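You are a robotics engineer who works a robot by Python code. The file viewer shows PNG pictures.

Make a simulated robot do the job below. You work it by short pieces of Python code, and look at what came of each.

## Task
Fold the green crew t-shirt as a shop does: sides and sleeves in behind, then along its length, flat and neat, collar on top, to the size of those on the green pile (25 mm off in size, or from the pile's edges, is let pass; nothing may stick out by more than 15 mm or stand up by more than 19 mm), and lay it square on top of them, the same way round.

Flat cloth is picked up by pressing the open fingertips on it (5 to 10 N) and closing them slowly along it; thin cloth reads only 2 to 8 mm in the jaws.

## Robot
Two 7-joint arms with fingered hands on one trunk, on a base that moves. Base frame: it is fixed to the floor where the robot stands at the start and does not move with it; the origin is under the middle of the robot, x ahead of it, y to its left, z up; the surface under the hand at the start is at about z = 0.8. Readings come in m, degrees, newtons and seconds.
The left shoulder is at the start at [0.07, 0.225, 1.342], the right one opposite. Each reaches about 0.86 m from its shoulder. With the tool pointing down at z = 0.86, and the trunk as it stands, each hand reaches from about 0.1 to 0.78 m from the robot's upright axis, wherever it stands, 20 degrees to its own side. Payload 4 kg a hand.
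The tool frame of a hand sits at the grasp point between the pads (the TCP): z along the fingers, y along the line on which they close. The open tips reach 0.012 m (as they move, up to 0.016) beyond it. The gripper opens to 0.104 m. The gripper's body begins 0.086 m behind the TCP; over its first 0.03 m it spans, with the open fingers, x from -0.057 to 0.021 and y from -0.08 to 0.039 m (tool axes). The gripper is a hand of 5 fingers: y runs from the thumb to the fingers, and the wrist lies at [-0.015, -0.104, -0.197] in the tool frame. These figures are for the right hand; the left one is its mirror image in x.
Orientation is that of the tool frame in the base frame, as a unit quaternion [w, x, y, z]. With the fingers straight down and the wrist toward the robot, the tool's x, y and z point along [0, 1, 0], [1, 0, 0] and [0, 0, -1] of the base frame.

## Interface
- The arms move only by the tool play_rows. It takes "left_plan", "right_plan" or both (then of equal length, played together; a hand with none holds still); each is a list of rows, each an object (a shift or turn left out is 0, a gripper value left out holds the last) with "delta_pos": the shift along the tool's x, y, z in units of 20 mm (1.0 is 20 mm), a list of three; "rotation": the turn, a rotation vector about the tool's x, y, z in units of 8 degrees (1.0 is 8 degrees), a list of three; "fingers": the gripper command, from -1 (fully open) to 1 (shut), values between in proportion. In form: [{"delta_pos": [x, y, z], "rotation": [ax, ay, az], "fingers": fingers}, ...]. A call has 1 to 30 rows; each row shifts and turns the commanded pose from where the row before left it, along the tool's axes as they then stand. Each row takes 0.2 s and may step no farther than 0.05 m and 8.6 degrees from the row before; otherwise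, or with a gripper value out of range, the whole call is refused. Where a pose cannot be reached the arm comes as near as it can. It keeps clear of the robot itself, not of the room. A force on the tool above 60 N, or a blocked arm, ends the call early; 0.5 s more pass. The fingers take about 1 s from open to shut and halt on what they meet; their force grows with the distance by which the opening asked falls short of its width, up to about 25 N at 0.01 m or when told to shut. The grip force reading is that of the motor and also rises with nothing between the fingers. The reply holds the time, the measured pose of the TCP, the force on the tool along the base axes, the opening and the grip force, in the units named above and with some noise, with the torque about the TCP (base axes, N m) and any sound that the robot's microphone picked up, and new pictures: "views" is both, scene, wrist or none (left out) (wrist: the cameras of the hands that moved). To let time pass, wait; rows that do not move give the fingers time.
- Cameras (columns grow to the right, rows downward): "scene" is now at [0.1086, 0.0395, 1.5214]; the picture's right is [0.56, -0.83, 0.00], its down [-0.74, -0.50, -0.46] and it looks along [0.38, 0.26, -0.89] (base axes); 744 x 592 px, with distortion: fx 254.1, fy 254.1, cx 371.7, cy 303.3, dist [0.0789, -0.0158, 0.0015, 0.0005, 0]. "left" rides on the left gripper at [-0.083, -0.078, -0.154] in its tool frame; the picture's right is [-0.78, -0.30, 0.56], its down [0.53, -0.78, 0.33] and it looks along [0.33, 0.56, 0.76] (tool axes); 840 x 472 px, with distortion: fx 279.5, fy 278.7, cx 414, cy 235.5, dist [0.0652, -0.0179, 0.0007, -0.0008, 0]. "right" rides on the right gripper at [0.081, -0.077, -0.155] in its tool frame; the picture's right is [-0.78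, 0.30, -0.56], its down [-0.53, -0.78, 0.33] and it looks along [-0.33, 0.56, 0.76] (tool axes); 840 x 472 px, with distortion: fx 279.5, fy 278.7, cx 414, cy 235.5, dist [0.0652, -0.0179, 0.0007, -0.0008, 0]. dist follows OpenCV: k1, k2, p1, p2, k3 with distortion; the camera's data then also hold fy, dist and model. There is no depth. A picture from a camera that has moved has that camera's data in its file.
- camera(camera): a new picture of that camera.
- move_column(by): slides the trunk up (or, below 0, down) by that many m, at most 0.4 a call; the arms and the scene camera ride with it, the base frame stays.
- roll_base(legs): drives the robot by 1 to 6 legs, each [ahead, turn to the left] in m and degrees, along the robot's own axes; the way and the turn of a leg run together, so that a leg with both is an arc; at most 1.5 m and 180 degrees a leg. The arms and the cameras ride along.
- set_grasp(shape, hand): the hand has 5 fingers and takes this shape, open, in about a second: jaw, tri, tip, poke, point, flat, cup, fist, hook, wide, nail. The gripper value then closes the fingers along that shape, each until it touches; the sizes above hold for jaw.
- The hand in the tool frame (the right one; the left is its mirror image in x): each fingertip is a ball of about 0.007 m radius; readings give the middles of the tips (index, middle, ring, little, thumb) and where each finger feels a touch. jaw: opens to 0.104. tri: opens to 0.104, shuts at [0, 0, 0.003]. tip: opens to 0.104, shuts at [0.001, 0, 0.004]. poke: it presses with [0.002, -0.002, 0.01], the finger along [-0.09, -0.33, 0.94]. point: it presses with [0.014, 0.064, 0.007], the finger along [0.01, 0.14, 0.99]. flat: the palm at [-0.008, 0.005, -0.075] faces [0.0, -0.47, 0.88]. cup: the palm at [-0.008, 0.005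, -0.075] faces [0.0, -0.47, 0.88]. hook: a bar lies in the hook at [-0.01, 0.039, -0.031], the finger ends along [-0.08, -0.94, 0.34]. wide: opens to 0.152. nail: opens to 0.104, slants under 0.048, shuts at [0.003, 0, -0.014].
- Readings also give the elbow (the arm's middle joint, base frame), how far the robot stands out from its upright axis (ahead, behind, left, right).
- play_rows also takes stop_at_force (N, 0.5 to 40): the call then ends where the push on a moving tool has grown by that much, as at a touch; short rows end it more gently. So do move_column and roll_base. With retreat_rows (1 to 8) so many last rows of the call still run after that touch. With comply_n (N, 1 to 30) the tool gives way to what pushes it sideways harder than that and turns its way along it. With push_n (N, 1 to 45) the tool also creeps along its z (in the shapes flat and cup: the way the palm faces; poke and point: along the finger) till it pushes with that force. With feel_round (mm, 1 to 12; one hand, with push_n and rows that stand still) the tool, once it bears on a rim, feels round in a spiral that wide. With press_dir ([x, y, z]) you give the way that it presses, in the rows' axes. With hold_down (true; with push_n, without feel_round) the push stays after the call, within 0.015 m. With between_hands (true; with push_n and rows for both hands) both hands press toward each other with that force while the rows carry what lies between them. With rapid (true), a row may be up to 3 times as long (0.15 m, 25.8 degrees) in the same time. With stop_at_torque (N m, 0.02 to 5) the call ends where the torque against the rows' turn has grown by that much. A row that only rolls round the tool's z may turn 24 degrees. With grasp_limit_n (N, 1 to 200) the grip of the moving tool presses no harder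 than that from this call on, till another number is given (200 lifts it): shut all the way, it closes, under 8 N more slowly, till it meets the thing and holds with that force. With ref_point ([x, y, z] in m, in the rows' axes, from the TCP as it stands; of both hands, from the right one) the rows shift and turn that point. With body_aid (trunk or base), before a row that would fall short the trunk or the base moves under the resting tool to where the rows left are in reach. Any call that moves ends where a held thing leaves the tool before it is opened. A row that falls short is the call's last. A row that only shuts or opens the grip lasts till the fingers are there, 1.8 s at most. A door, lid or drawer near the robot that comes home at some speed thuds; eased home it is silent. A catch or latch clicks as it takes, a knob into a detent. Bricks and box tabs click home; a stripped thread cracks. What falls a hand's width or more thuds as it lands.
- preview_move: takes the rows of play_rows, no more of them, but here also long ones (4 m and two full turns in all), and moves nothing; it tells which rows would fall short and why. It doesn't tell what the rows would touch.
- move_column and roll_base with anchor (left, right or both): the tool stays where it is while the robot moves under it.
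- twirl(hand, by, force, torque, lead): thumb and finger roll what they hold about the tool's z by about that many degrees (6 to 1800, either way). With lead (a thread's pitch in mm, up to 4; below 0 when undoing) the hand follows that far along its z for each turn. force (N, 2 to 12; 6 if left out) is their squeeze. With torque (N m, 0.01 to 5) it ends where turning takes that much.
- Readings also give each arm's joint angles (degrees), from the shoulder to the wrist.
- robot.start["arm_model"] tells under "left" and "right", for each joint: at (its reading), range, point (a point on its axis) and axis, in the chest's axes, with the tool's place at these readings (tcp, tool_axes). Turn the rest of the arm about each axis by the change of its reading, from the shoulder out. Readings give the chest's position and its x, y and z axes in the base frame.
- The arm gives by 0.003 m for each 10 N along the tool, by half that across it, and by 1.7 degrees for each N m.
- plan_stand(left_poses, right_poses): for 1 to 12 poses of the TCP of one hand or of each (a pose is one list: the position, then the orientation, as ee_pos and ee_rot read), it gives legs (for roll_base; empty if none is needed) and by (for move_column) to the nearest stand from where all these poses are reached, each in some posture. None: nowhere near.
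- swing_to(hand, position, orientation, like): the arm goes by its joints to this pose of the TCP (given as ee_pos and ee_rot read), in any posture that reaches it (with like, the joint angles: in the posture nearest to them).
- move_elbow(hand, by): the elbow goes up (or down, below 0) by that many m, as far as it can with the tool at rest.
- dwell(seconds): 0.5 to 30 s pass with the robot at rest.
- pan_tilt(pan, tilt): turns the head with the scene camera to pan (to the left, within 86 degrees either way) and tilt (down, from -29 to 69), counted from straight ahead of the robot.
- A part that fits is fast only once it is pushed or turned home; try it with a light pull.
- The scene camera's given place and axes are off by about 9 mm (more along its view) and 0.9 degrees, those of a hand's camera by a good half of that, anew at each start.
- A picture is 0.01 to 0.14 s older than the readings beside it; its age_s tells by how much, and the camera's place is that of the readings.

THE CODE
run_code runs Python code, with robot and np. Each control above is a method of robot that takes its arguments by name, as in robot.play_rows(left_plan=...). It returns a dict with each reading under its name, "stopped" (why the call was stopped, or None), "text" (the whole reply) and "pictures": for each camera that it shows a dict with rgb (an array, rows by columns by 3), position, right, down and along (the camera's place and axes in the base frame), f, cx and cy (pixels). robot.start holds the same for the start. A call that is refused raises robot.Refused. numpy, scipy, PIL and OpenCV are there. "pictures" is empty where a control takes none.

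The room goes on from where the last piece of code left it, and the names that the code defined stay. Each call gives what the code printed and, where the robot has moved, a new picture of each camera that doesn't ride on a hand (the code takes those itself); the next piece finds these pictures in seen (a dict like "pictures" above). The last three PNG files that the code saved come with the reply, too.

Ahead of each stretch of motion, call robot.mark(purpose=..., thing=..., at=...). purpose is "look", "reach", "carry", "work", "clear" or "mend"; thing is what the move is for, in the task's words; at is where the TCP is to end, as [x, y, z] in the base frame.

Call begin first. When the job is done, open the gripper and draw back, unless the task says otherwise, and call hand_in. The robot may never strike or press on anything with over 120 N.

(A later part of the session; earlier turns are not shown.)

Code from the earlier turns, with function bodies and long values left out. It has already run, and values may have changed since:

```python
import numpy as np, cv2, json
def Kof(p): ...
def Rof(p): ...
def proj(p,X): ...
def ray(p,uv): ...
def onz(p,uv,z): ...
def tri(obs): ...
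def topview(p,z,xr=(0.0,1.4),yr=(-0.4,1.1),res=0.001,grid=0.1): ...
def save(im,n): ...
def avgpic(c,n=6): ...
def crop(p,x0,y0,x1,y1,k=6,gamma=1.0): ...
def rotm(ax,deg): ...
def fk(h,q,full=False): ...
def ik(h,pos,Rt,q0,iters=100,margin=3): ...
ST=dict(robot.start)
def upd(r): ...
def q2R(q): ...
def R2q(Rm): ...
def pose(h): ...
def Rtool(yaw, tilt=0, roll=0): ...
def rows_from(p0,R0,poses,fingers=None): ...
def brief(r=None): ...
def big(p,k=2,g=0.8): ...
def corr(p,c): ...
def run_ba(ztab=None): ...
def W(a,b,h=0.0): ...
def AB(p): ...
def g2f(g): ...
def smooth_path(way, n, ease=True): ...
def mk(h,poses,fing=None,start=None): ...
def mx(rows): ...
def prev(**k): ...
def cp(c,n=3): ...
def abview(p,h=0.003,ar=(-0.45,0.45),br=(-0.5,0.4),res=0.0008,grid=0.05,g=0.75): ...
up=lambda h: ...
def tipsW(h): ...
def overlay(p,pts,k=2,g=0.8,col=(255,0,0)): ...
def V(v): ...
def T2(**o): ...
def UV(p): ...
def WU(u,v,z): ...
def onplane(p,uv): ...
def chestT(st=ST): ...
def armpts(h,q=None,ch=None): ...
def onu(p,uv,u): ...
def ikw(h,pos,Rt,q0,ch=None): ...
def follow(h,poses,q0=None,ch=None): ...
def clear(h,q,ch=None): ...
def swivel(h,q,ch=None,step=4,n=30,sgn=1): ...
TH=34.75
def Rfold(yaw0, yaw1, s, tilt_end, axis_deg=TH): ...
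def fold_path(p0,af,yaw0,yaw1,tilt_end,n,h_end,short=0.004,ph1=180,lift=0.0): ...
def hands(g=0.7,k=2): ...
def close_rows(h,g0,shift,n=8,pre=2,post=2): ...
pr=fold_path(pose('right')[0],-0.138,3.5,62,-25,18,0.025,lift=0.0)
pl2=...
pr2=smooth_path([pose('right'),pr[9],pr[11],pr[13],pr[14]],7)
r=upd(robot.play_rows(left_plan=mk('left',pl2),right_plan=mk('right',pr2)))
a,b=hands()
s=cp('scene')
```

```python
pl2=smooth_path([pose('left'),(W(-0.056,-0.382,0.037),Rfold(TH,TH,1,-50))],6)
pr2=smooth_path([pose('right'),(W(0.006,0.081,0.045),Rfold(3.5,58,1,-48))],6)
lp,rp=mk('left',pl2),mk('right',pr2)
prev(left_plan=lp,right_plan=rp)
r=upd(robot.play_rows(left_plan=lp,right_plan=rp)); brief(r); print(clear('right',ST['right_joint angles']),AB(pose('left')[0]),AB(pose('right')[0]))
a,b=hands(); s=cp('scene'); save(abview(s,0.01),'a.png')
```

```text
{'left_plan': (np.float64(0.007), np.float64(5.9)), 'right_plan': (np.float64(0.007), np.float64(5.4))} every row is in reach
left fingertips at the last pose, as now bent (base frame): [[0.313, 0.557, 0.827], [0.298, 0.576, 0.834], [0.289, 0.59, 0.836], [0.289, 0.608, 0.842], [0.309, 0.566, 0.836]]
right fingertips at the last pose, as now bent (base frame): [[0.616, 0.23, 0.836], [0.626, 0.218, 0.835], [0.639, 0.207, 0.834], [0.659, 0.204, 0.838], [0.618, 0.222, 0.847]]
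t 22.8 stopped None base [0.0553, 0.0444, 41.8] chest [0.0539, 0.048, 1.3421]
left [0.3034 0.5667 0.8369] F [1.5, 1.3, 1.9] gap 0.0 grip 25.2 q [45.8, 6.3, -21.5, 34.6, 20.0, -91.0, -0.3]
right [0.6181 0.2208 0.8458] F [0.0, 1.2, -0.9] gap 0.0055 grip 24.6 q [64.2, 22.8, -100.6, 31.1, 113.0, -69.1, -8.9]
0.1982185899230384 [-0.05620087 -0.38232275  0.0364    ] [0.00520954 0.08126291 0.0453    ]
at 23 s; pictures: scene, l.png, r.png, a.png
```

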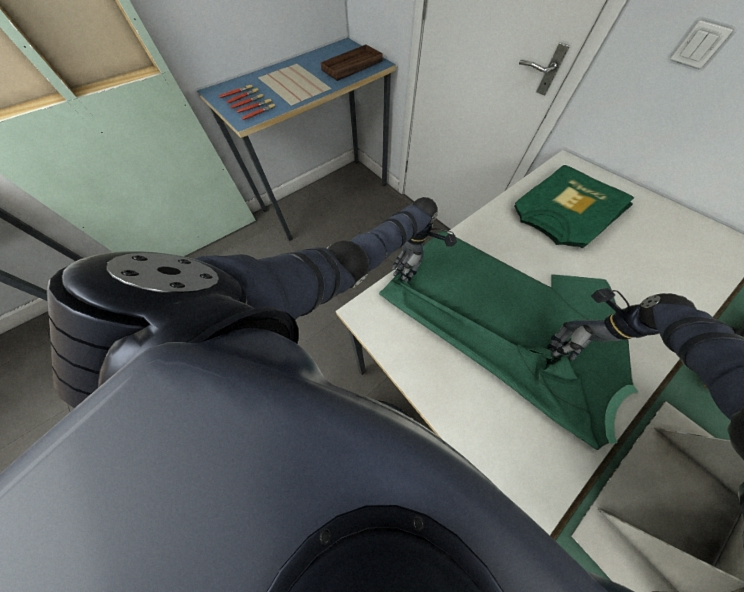

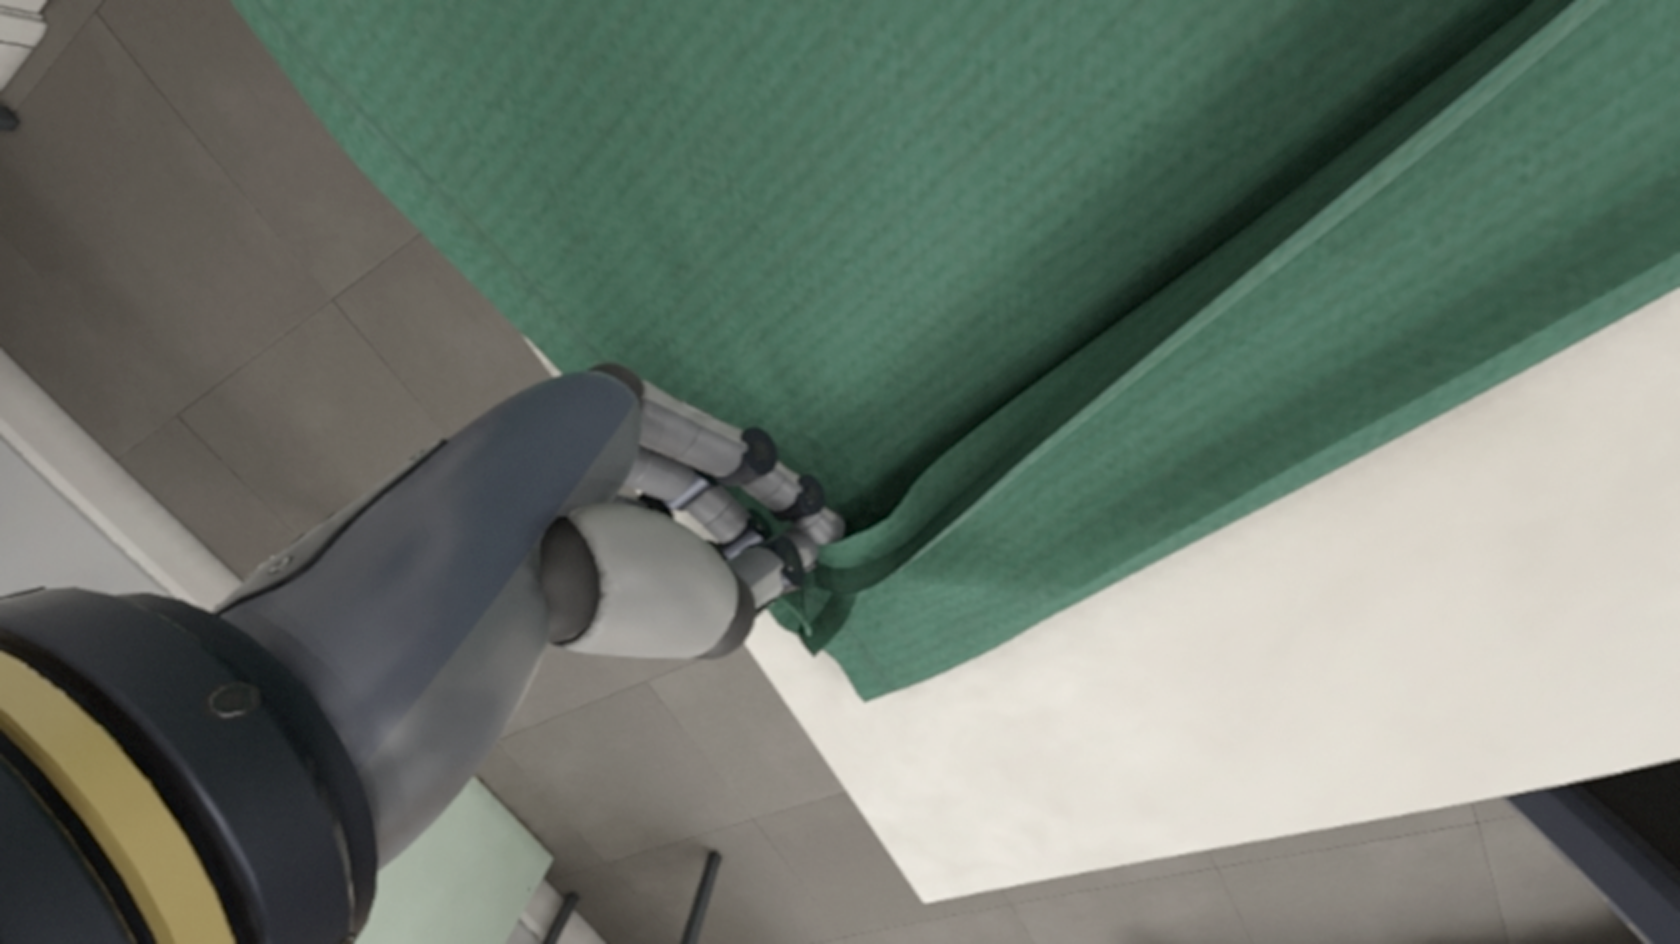

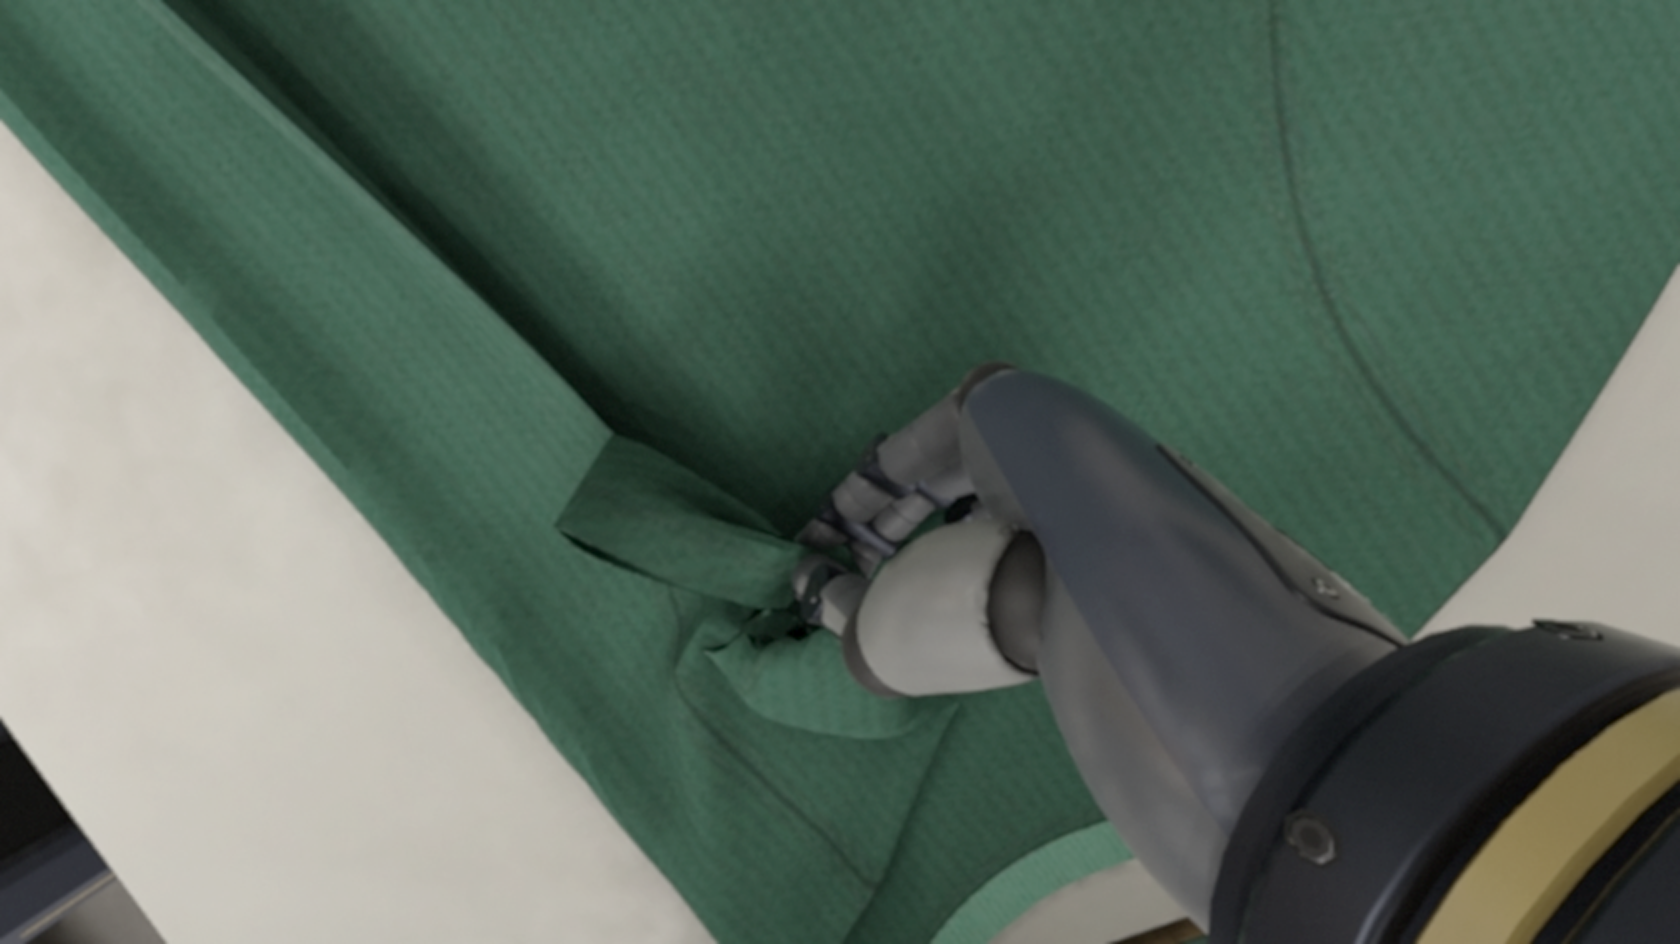

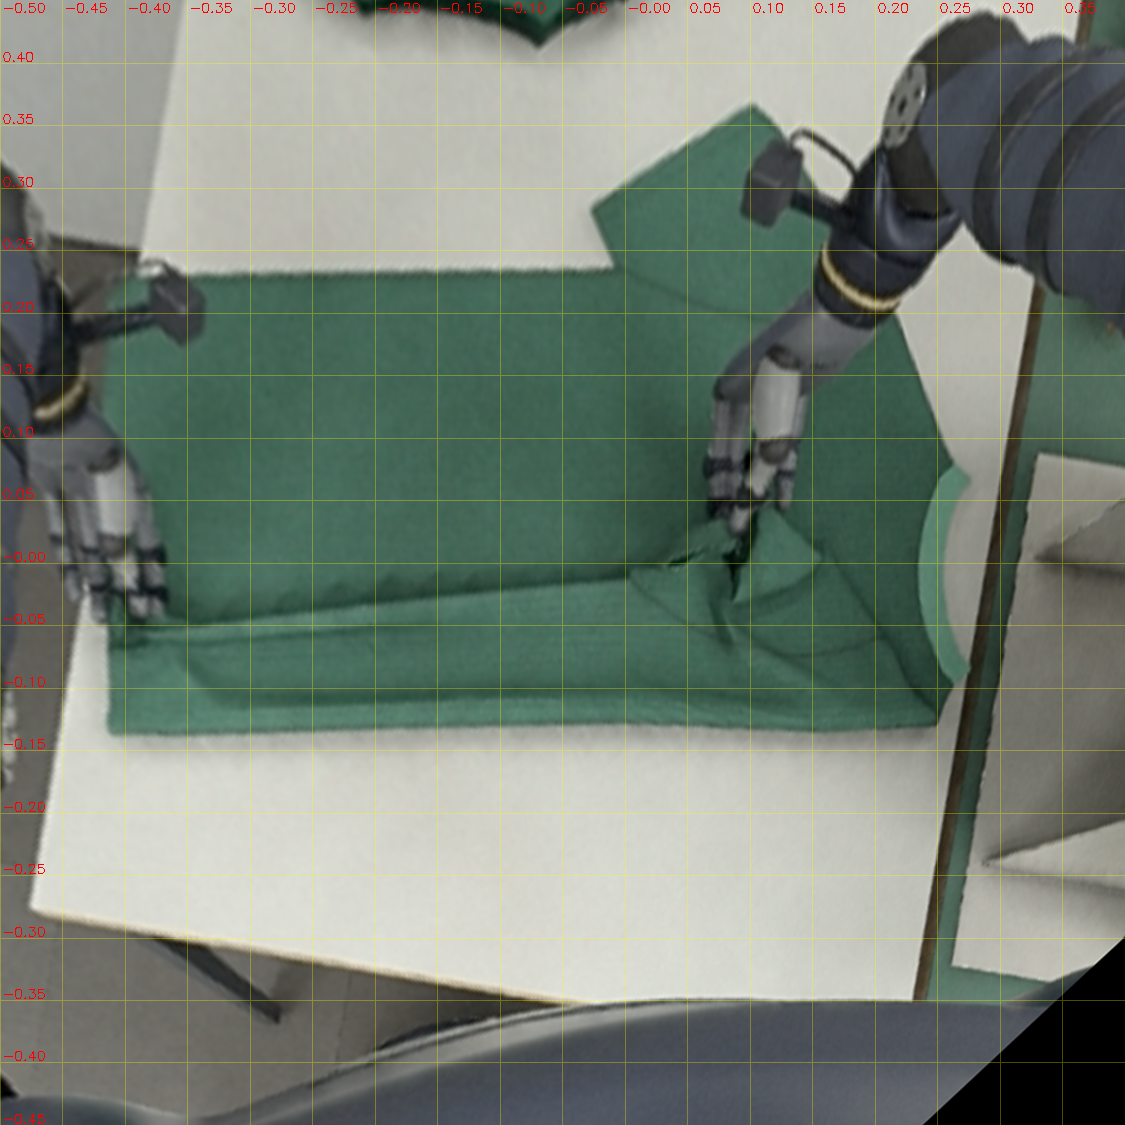

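```python
robot.mark(purpose='clear',thing='green crew t-shirt, near side',at=[float(x) for x in W(0.04,0.08,0.13)])
pL,RL=pose('left');pR,RR=pose('right')
pl2=[(pL+up(0.001*i),RL) for i in(1,2,3,4)]+smooth_path([(pL+up(0.004),RL),(W(-0.035,-0.382,0.07),Rfold(TH,TH,1,-35)),(W(0.0,-0.37,0.12),Rtool(TH,-5))],9)
pr2=[(pR+up(0.001*i),RR) for i in(1,2,3,4)]+smooth_path([(pR+up(0.004),RR),(W(0.022,0.081,0.08),Rfold(3.5,58,1,-33)),(W(0.05,0.08,0.13),Rtool(58,-5))],9)
f=[g2f(0.012),g2f(0.025),g2f(0.04),g2f(0.04)]+[g2f(0.045)]*9
lp,rp=mk('left',pl2,f),mk('right',pr2,f)
prev(left_plan=lp,right_plan=rp)
r=upd(robot.play_rows(left_plan=lp,right_plan=rp)); brief(r); print(clear('right',ST['right_joint angles']),AB(pose('left')[0]),AB(pose('right')[0]))
a,b=hands(); s=cp('scene'); save(abview(s,0.006),'a.png')
```

```text
{'left_plan': (np.float64(0.014), np.float64(6.3)), 'right_plan': (np.float64(0.013), np.float64(6.1))} every row is in reach
left fingertips at the last pose, as now bent (base frame): [[0.372, 0.582, 0.915], [0.353, 0.599, 0.919], [0.343, 0.612, 0.921], [0.337, 0.626, 0.932], [0.364, 0.588, 0.922]]
right fingertips at the last pose, as now bent (base frame): [[0.657, 0.26, 0.926], [0.667, 0.248, 0.927], [0.68, 0.237, 0.929], [0.694, 0.231, 0.942], [0.653, 0.248, 0.932]]
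t 25.7 stopped None base [0.0553, 0.0444, 41.8] chest [0.0538, 0.0478, 1.3451]
left [0.357  0.5883 0.9215] F [0.2, -1.1, -0.6] gap 0.0432 grip 0.1 q [22.5, 14.7, -16.3, 89.0, 15.4, -75.3, 8.8]
right [0.6541 0.2479 0.9313] F [-0.3, 0.7, -1.3] gap 0.0436 grip 0.2 q [79.3, 48.7, -112.2, 89.3, 55.9, -33.9, 46.4]
0.19665885991613197 [ 1.51336364e-04 -3.69518494e-01  1.21000000e-01] [0.05023574 0.07951616 0.1308    ]
at 26 s; pictures: scene, l.png, r.png, a.png
```

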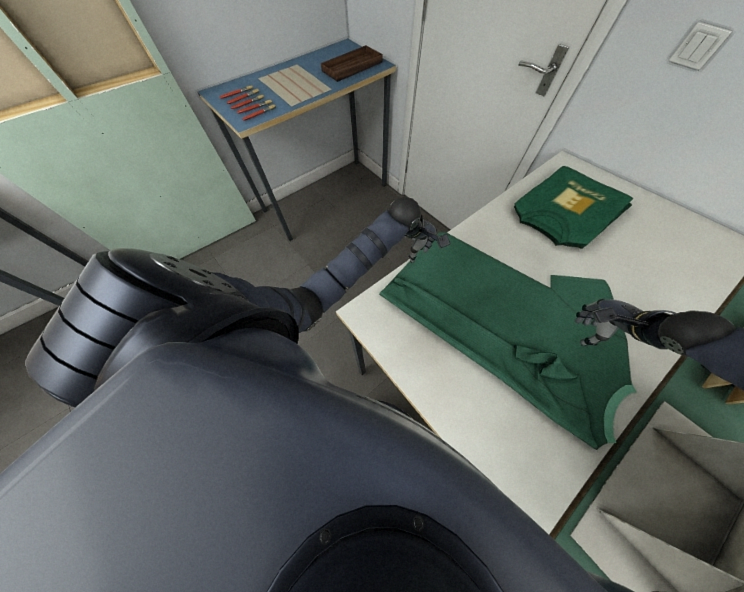

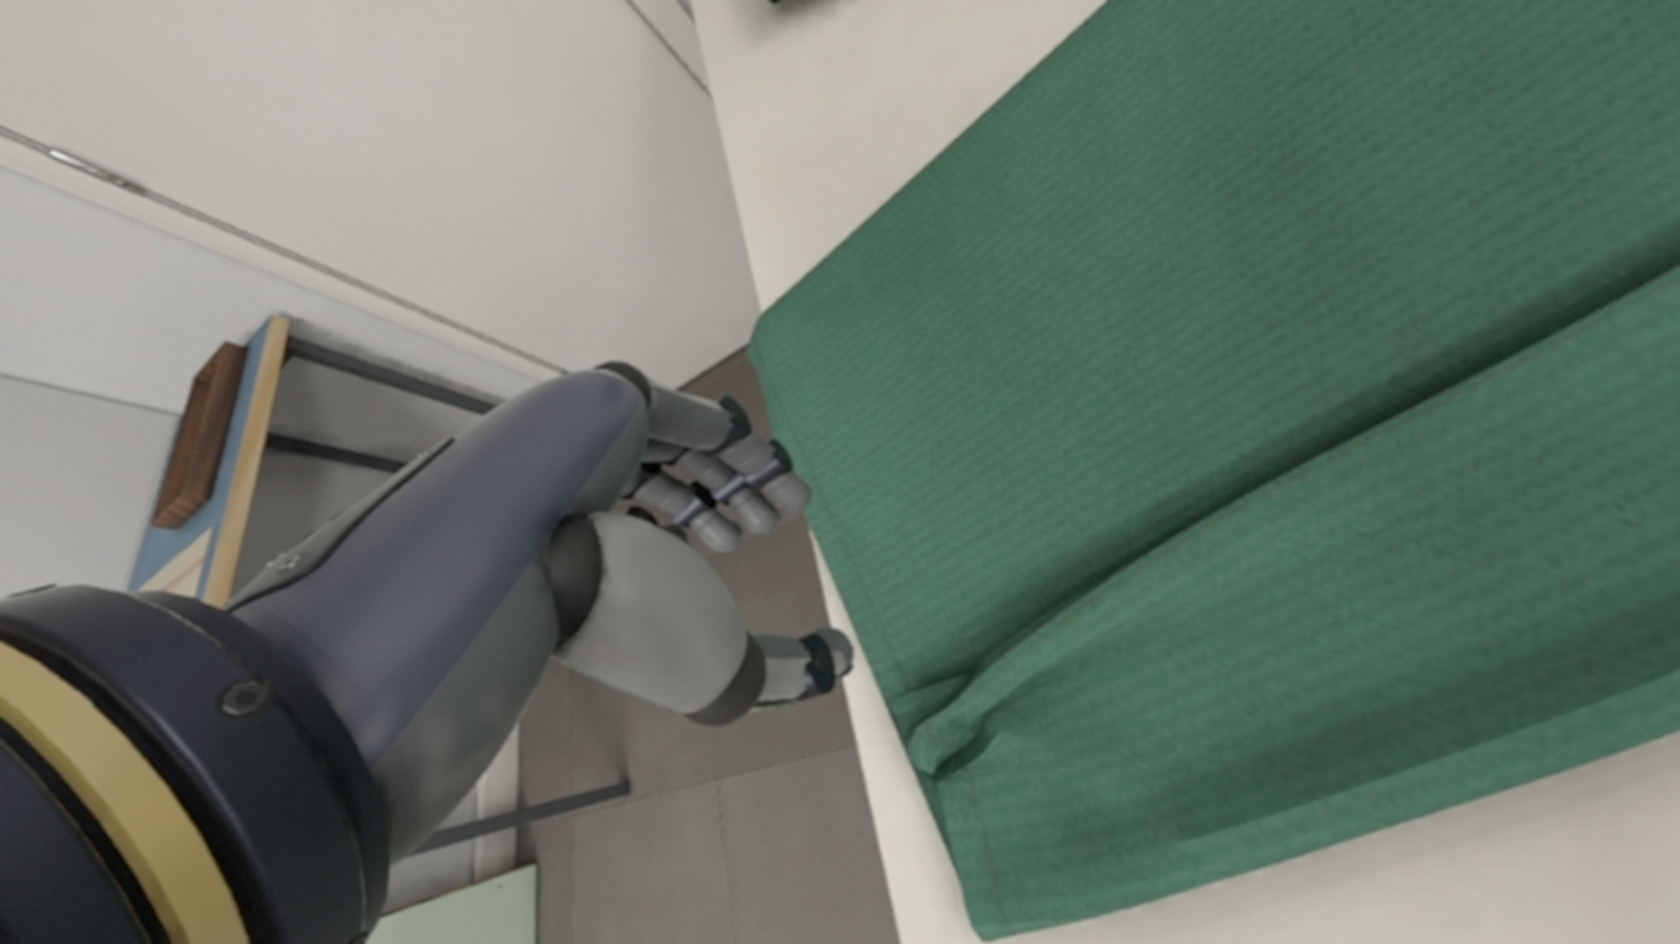

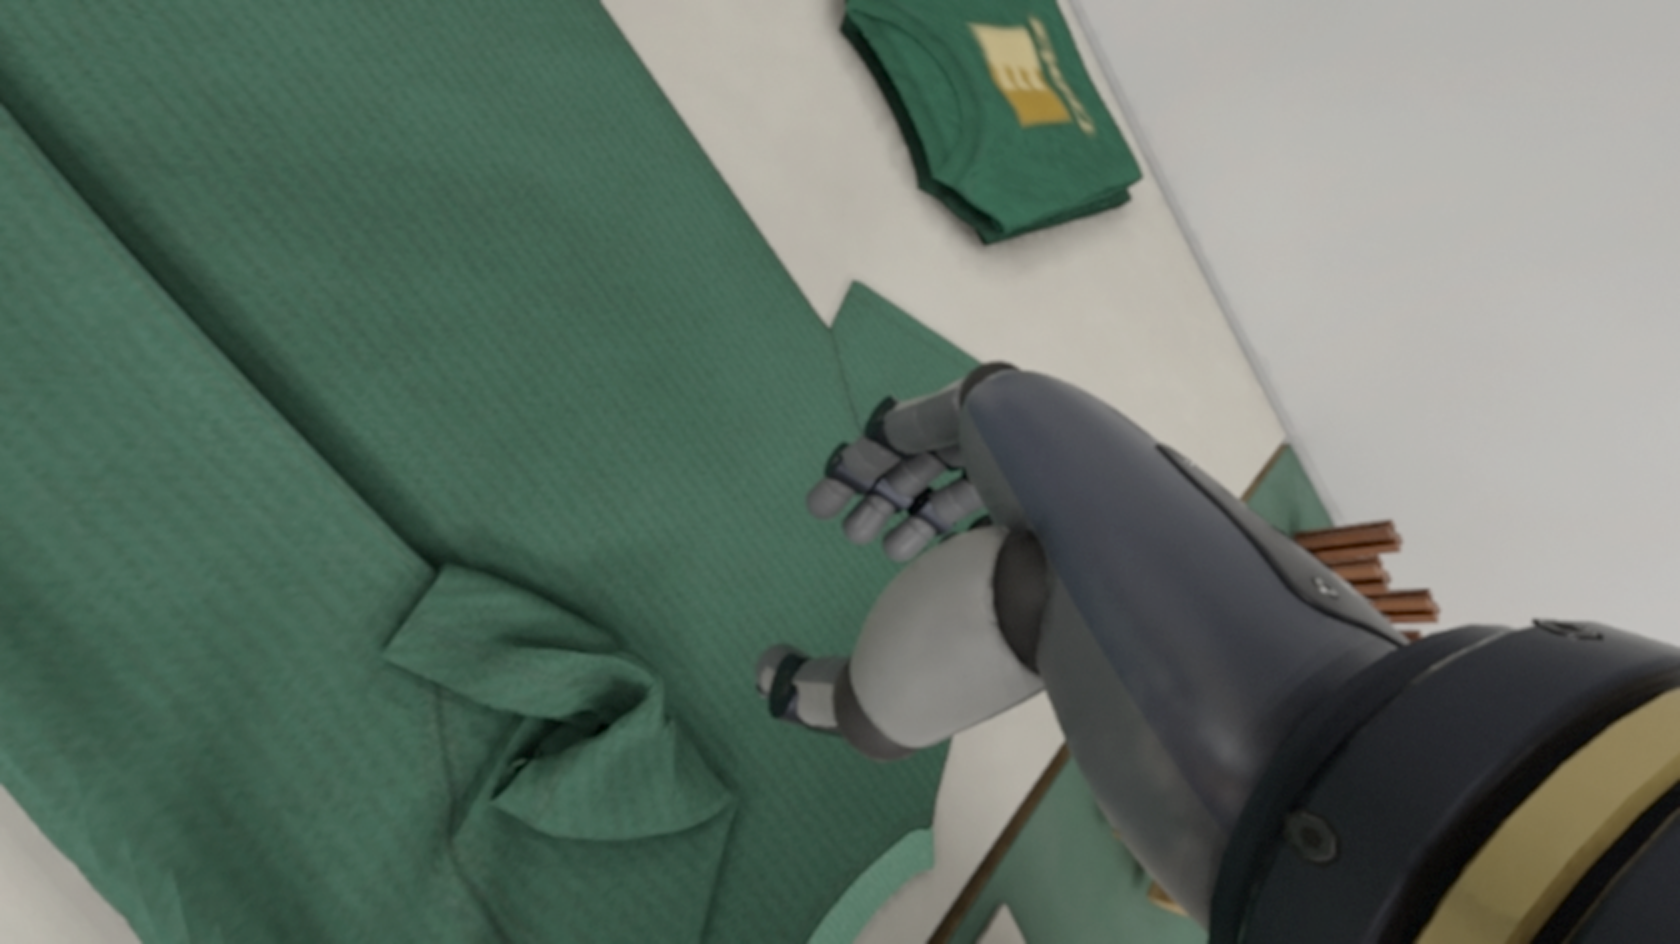

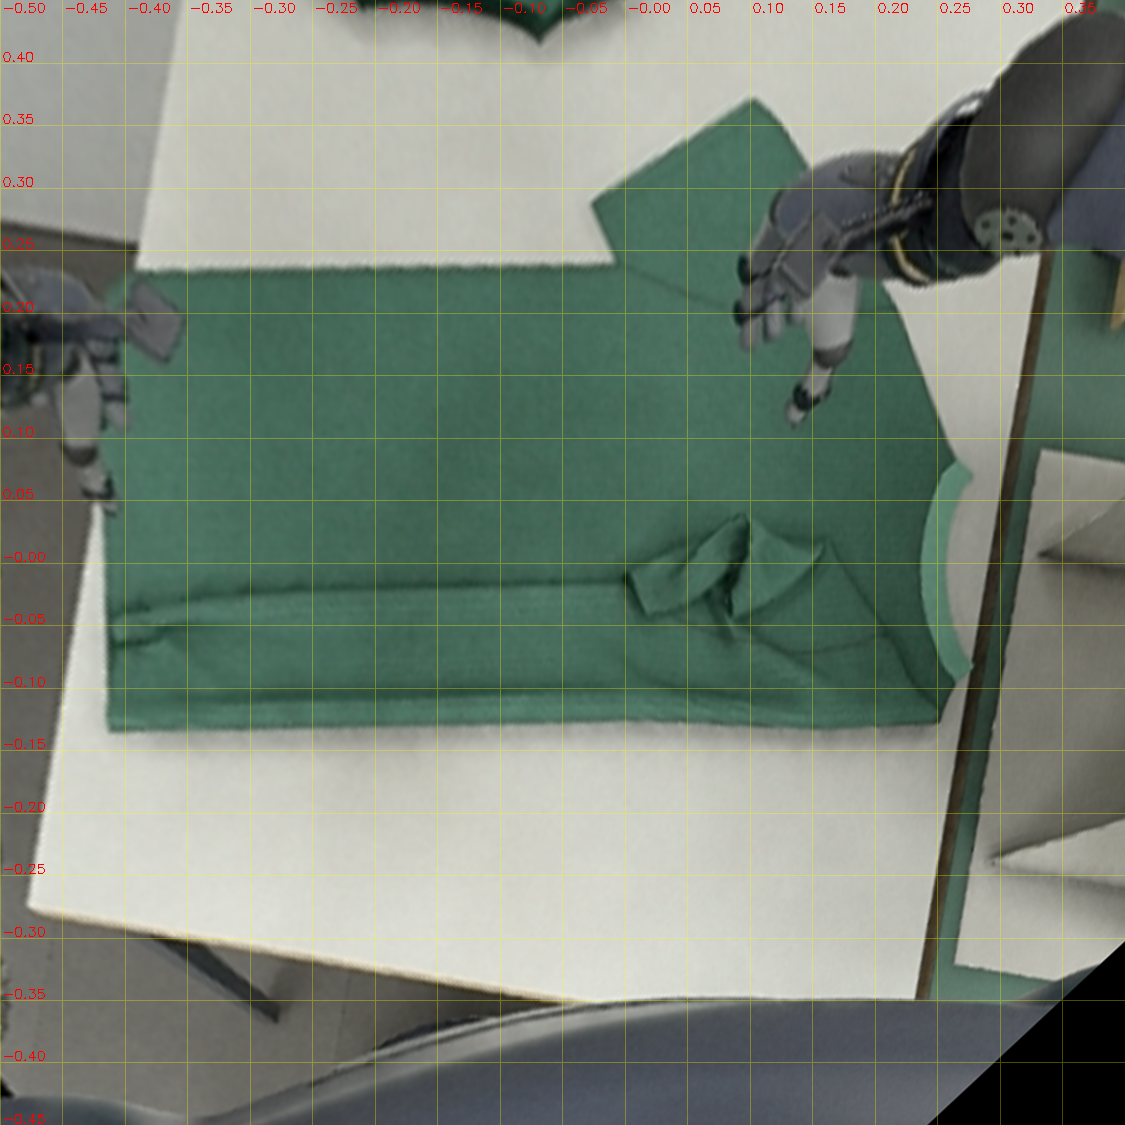

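```python
s=cp('scene',8); b=cp('right',6); a=cp('left',4)
save(crop(s,495,325,605,425,10,0.6),'a.png'); save(crop(b,170,260,400,472,5,0.6),'r.png')
save(abview(b,0.008,(-0.16,0.14),(-0.06,0.3),0.0004,0.025,0.6),'b.png')
```

```text
at 26 s; pictures: a.png, r.png, b.png
```

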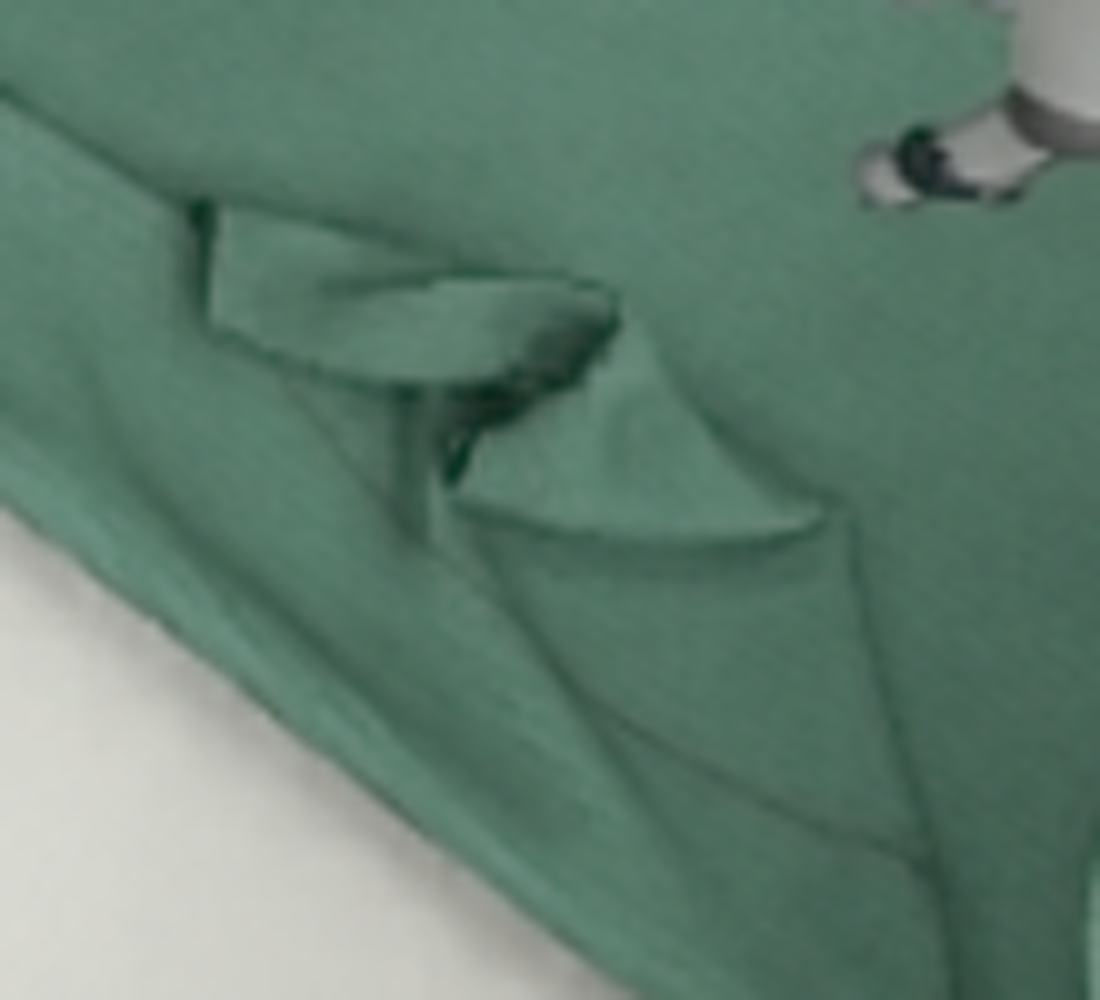

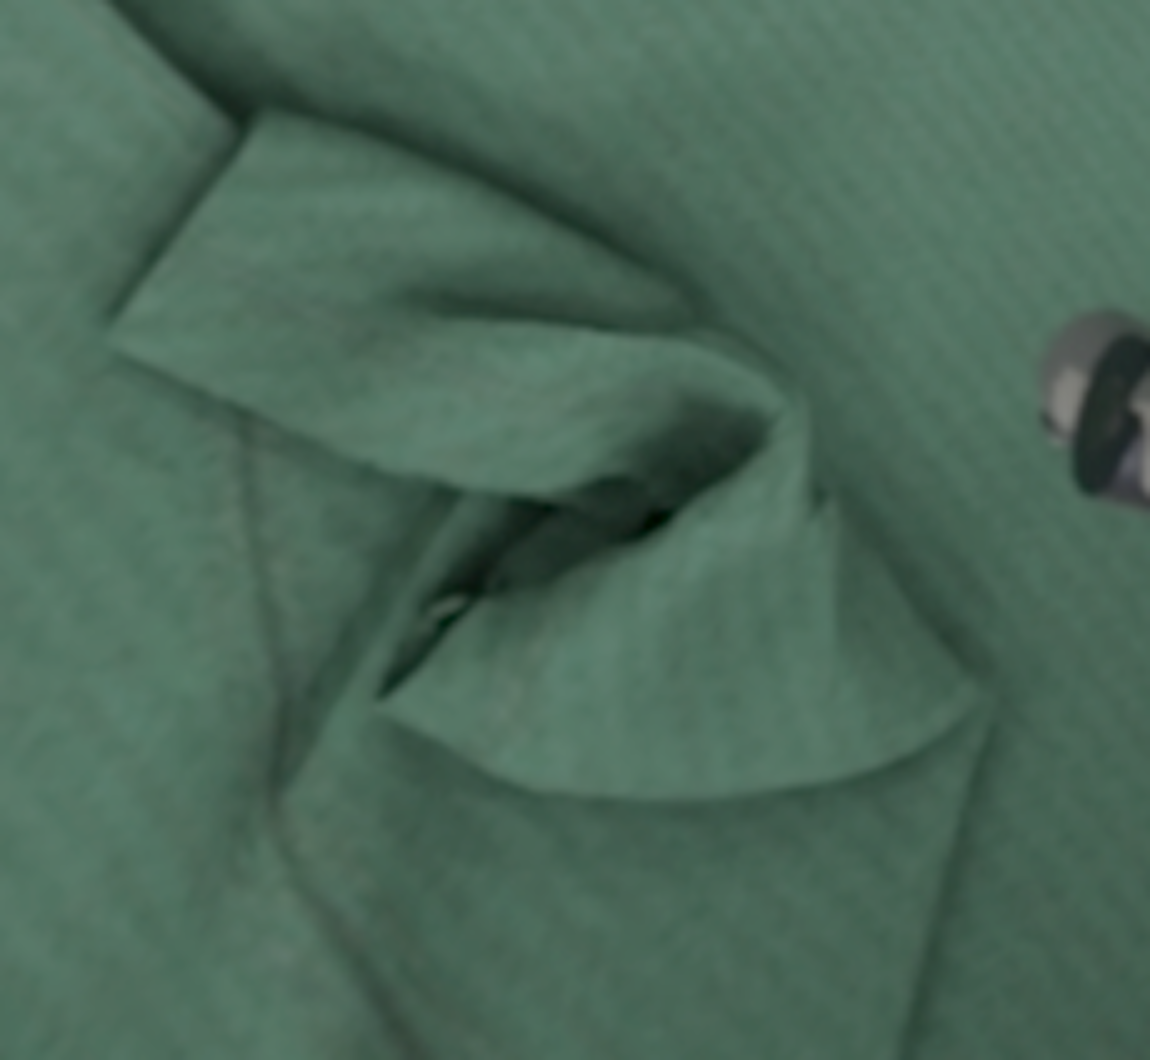

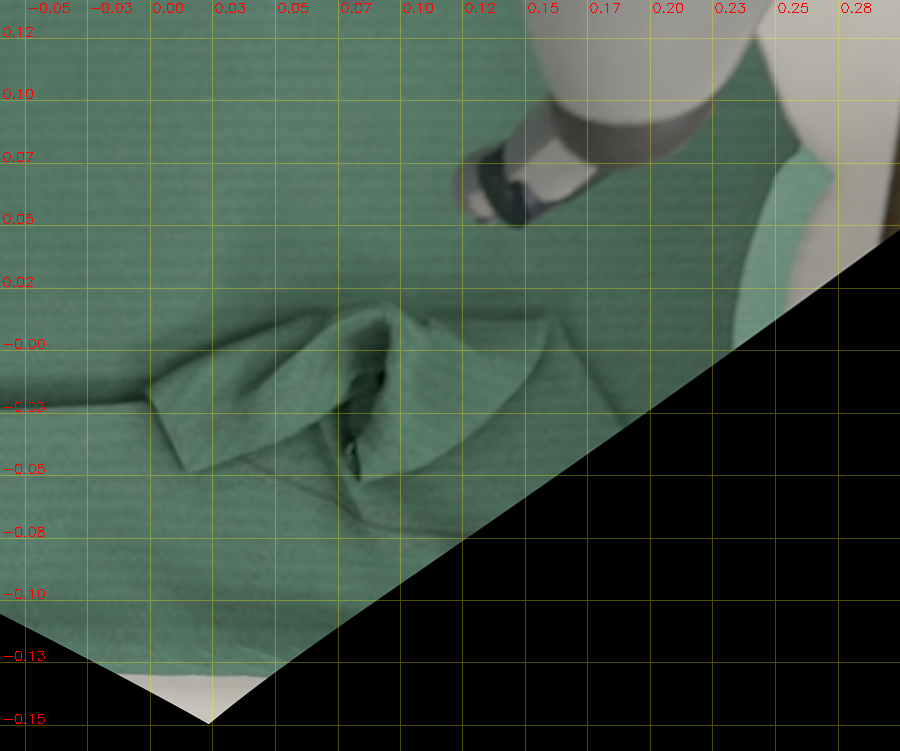

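```python
def tc(p1,o1,k1,u1,p2,o2,k2,u2):
    x,e=tri([(p1,np.array(o1)+np.array(u1)/k1-0.5),(p2,np.array(o2)+np.array(u2)/k2-0.5)]); return np.round(AB(x),4),np.round(e,1).tolist()
for nm,us,ur in(('low',(210,325),(108,340)),('tip',(452,492),(378,703)),('peak',(625,300),(790,400)),('topfold',(845,505),(990,690)),('seamend',(925,865),None),('seamkink',(430,545),(282,810)),('pit',(215,205),(262,112))):
    if ur: print(nm,*tc(s,(495,325),10,us,b,(170,260),5,ur))
for nm,us,ur in(('farlow',(551,275),(854/2,281/2)),('farpit',(550.5,287.5),(830/2,329/2)),('colf',(636.5,391.5),(934/2,866/2))):
    print(nm,*tc(s,(0,0),1,us,b,(0,0),1,ur))
```

```text
low [-0.0483  0.0156  0.0167] [[0.1, 0.1], [-0.1, -0.3]]
tip [-0.0519  0.0812  0.0211] [[0.1, 0.0], [-0.1, -0.2]]
peak [0.0099 0.0839 0.0485] [[0.0, 0.0], [-0.0, -0.0]]
topfold [0.012  0.1555 0.0187] [[-0.3, -0.1], [0.5, 0.5]]
seamkink [-0.0669  0.084   0.0175] [[0.1, 0.1], [-0.2, -0.4]]
pit [-0.0173 -0.0003  0.0209] [[-0.0, -0.0], [0.0, 0.2]]
farlow [ 0.2964 -0.0266 -0.0033] [[-0.3, 0.3], [0.7, -0.4]]
farpit [ 0.2517 -0.0064 -0.0067] [[-0.3, 0.3], [0.7, -0.5]]
colf [0.072  0.2776 0.0046] [[-0.5, 0.0], [0.8, 0.2]]
at 26 s; pictures: none, as the robot has not moved
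```

```python
def tip_pose(a,b,hbot,Rm,gap,h='right'):
    # TCP pose that puts the bottom of index/middle tips at height hbot over (a,b)
    off=Rm@np.array([0.0,gap/2+0.0075,0.0042]); return W(a,b,hbot+0.007)-off,Rm
Rr=Rtool(TH,-12); g=0.06
pr2=smooth_path([pose('right'),tip_pose(-0.04,0.07,0.085,Rtool(TH+8,-10),g),tip_pose(-0.082,0.07,0.045,Rr,g),tip_pose(-0.082,0.07,0.011,Rr,g)],9)
pl2=smooth_path([pose('left'),tip_pose(-0.05,-0.382,0.07,Rtool(TH,-10),g),tip_pose(-0.088,-0.384,0.04,Rr,g),tip_pose(-0.088,-0.384,0.010,Rr,g)],9)
pr2+=smooth_path([pr2[-1],tip_pose(-0.06,0.07,0.009,Rr,g),tip_pose(0.10,0.074,0.0085,Rr,g),tip_pose(0.125,0.076,0.012,Rr,g)],16)
pl2+=smooth_path([pl2[-1],tip_pose(-0.07,-0.384,0.008,Rr,g),tip_pose(0.0,-0.384,0.008,Rr,g),tip_pose(0.02,-0.384,0.012,Rr,g)],16)
pr2+=smooth_path([pr2[-1],tip_pose(0.14,0.078,0.04,Rtool(TH,-8),g),tip_pose(0.16,0.08,0.10,Rtool(TH+5,0),g)],5)
pl2+=smooth_path([pl2[-1],tip_pose(0.04,-0.384,0.04,Rtool(TH,-8),g),tip_pose(0.08,-0.37,0.10,Rtool(TH,0),g)],5)
lp,rp=mk('left',pl2,g2f(g)),mk('right',pr2,g2f(g))
prev(left_plan=lp,right_plan=rp)
print(min(clear('right',q) for q,e in follow('right',pr2)))
robot.mark(purpose='work',thing='green crew t-shirt: stroke the near sleeve and hem corner flat',at=[float(x) for x in pr2[-6][0]])
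r=upd(robot.play_rows(left_plan=lp,right_plan=rp)); brief(r); print(clear('right',ST['right_joint angles']),AB(pose('left')[0]),AB(pose('right')[0]))
a,b=hands(); s=cp('scene'); save(abview(s,0.006),'a.png')
```

```text
{'left_plan': (np.float64(0.027), np.float64(2.9)), 'right_plan': (np.float64(0.032), np.float64(4.2))} every row is in reach
left fingertips at the last pose, as now bent (base frame): [[0.419, 0.626, 0.907], [0.41, 0.639, 0.907], [0.401, 0.653, 0.911], [0.393, 0.667, 0.923], [0.366, 0.596, 0.908]]
right fingertips at the last pose, as now bent (base frame): [[0.734, 0.309, 0.907], [0.745, 0.296, 0.907], [0.756, 0.284, 0.911], [0.768, 0.273, 0.923], [0.692, 0.267, 0.908]]
0.13003337886098534
t 32.8 stopped None base [0.0553, 0.0444, 41.8] chest [0.0541, 0.0484, 1.3415]
left [0.3912 0.613  0.9105] F [0.4, -0.4, 0.3] gap 0.0599 grip 0.0 q [25.5, 12.8, -16.4, 81.2, 14.2, -65.8, 7.6]
right [0.7154 0.2855 0.9104] F [0.5, 0.6, -0.6] gap 0.0595 grip 0.0 q [74.4, 40.2, -107.8, 74.7, 45.3, -37.0, 67.0]
0.1949035493937218 [ 0.04233058 -0.37031928  0.11      ] [0.12203458 0.08356304 0.1099    ]
at 33 s; pictures: scene, l.png, r.png, a.png
```

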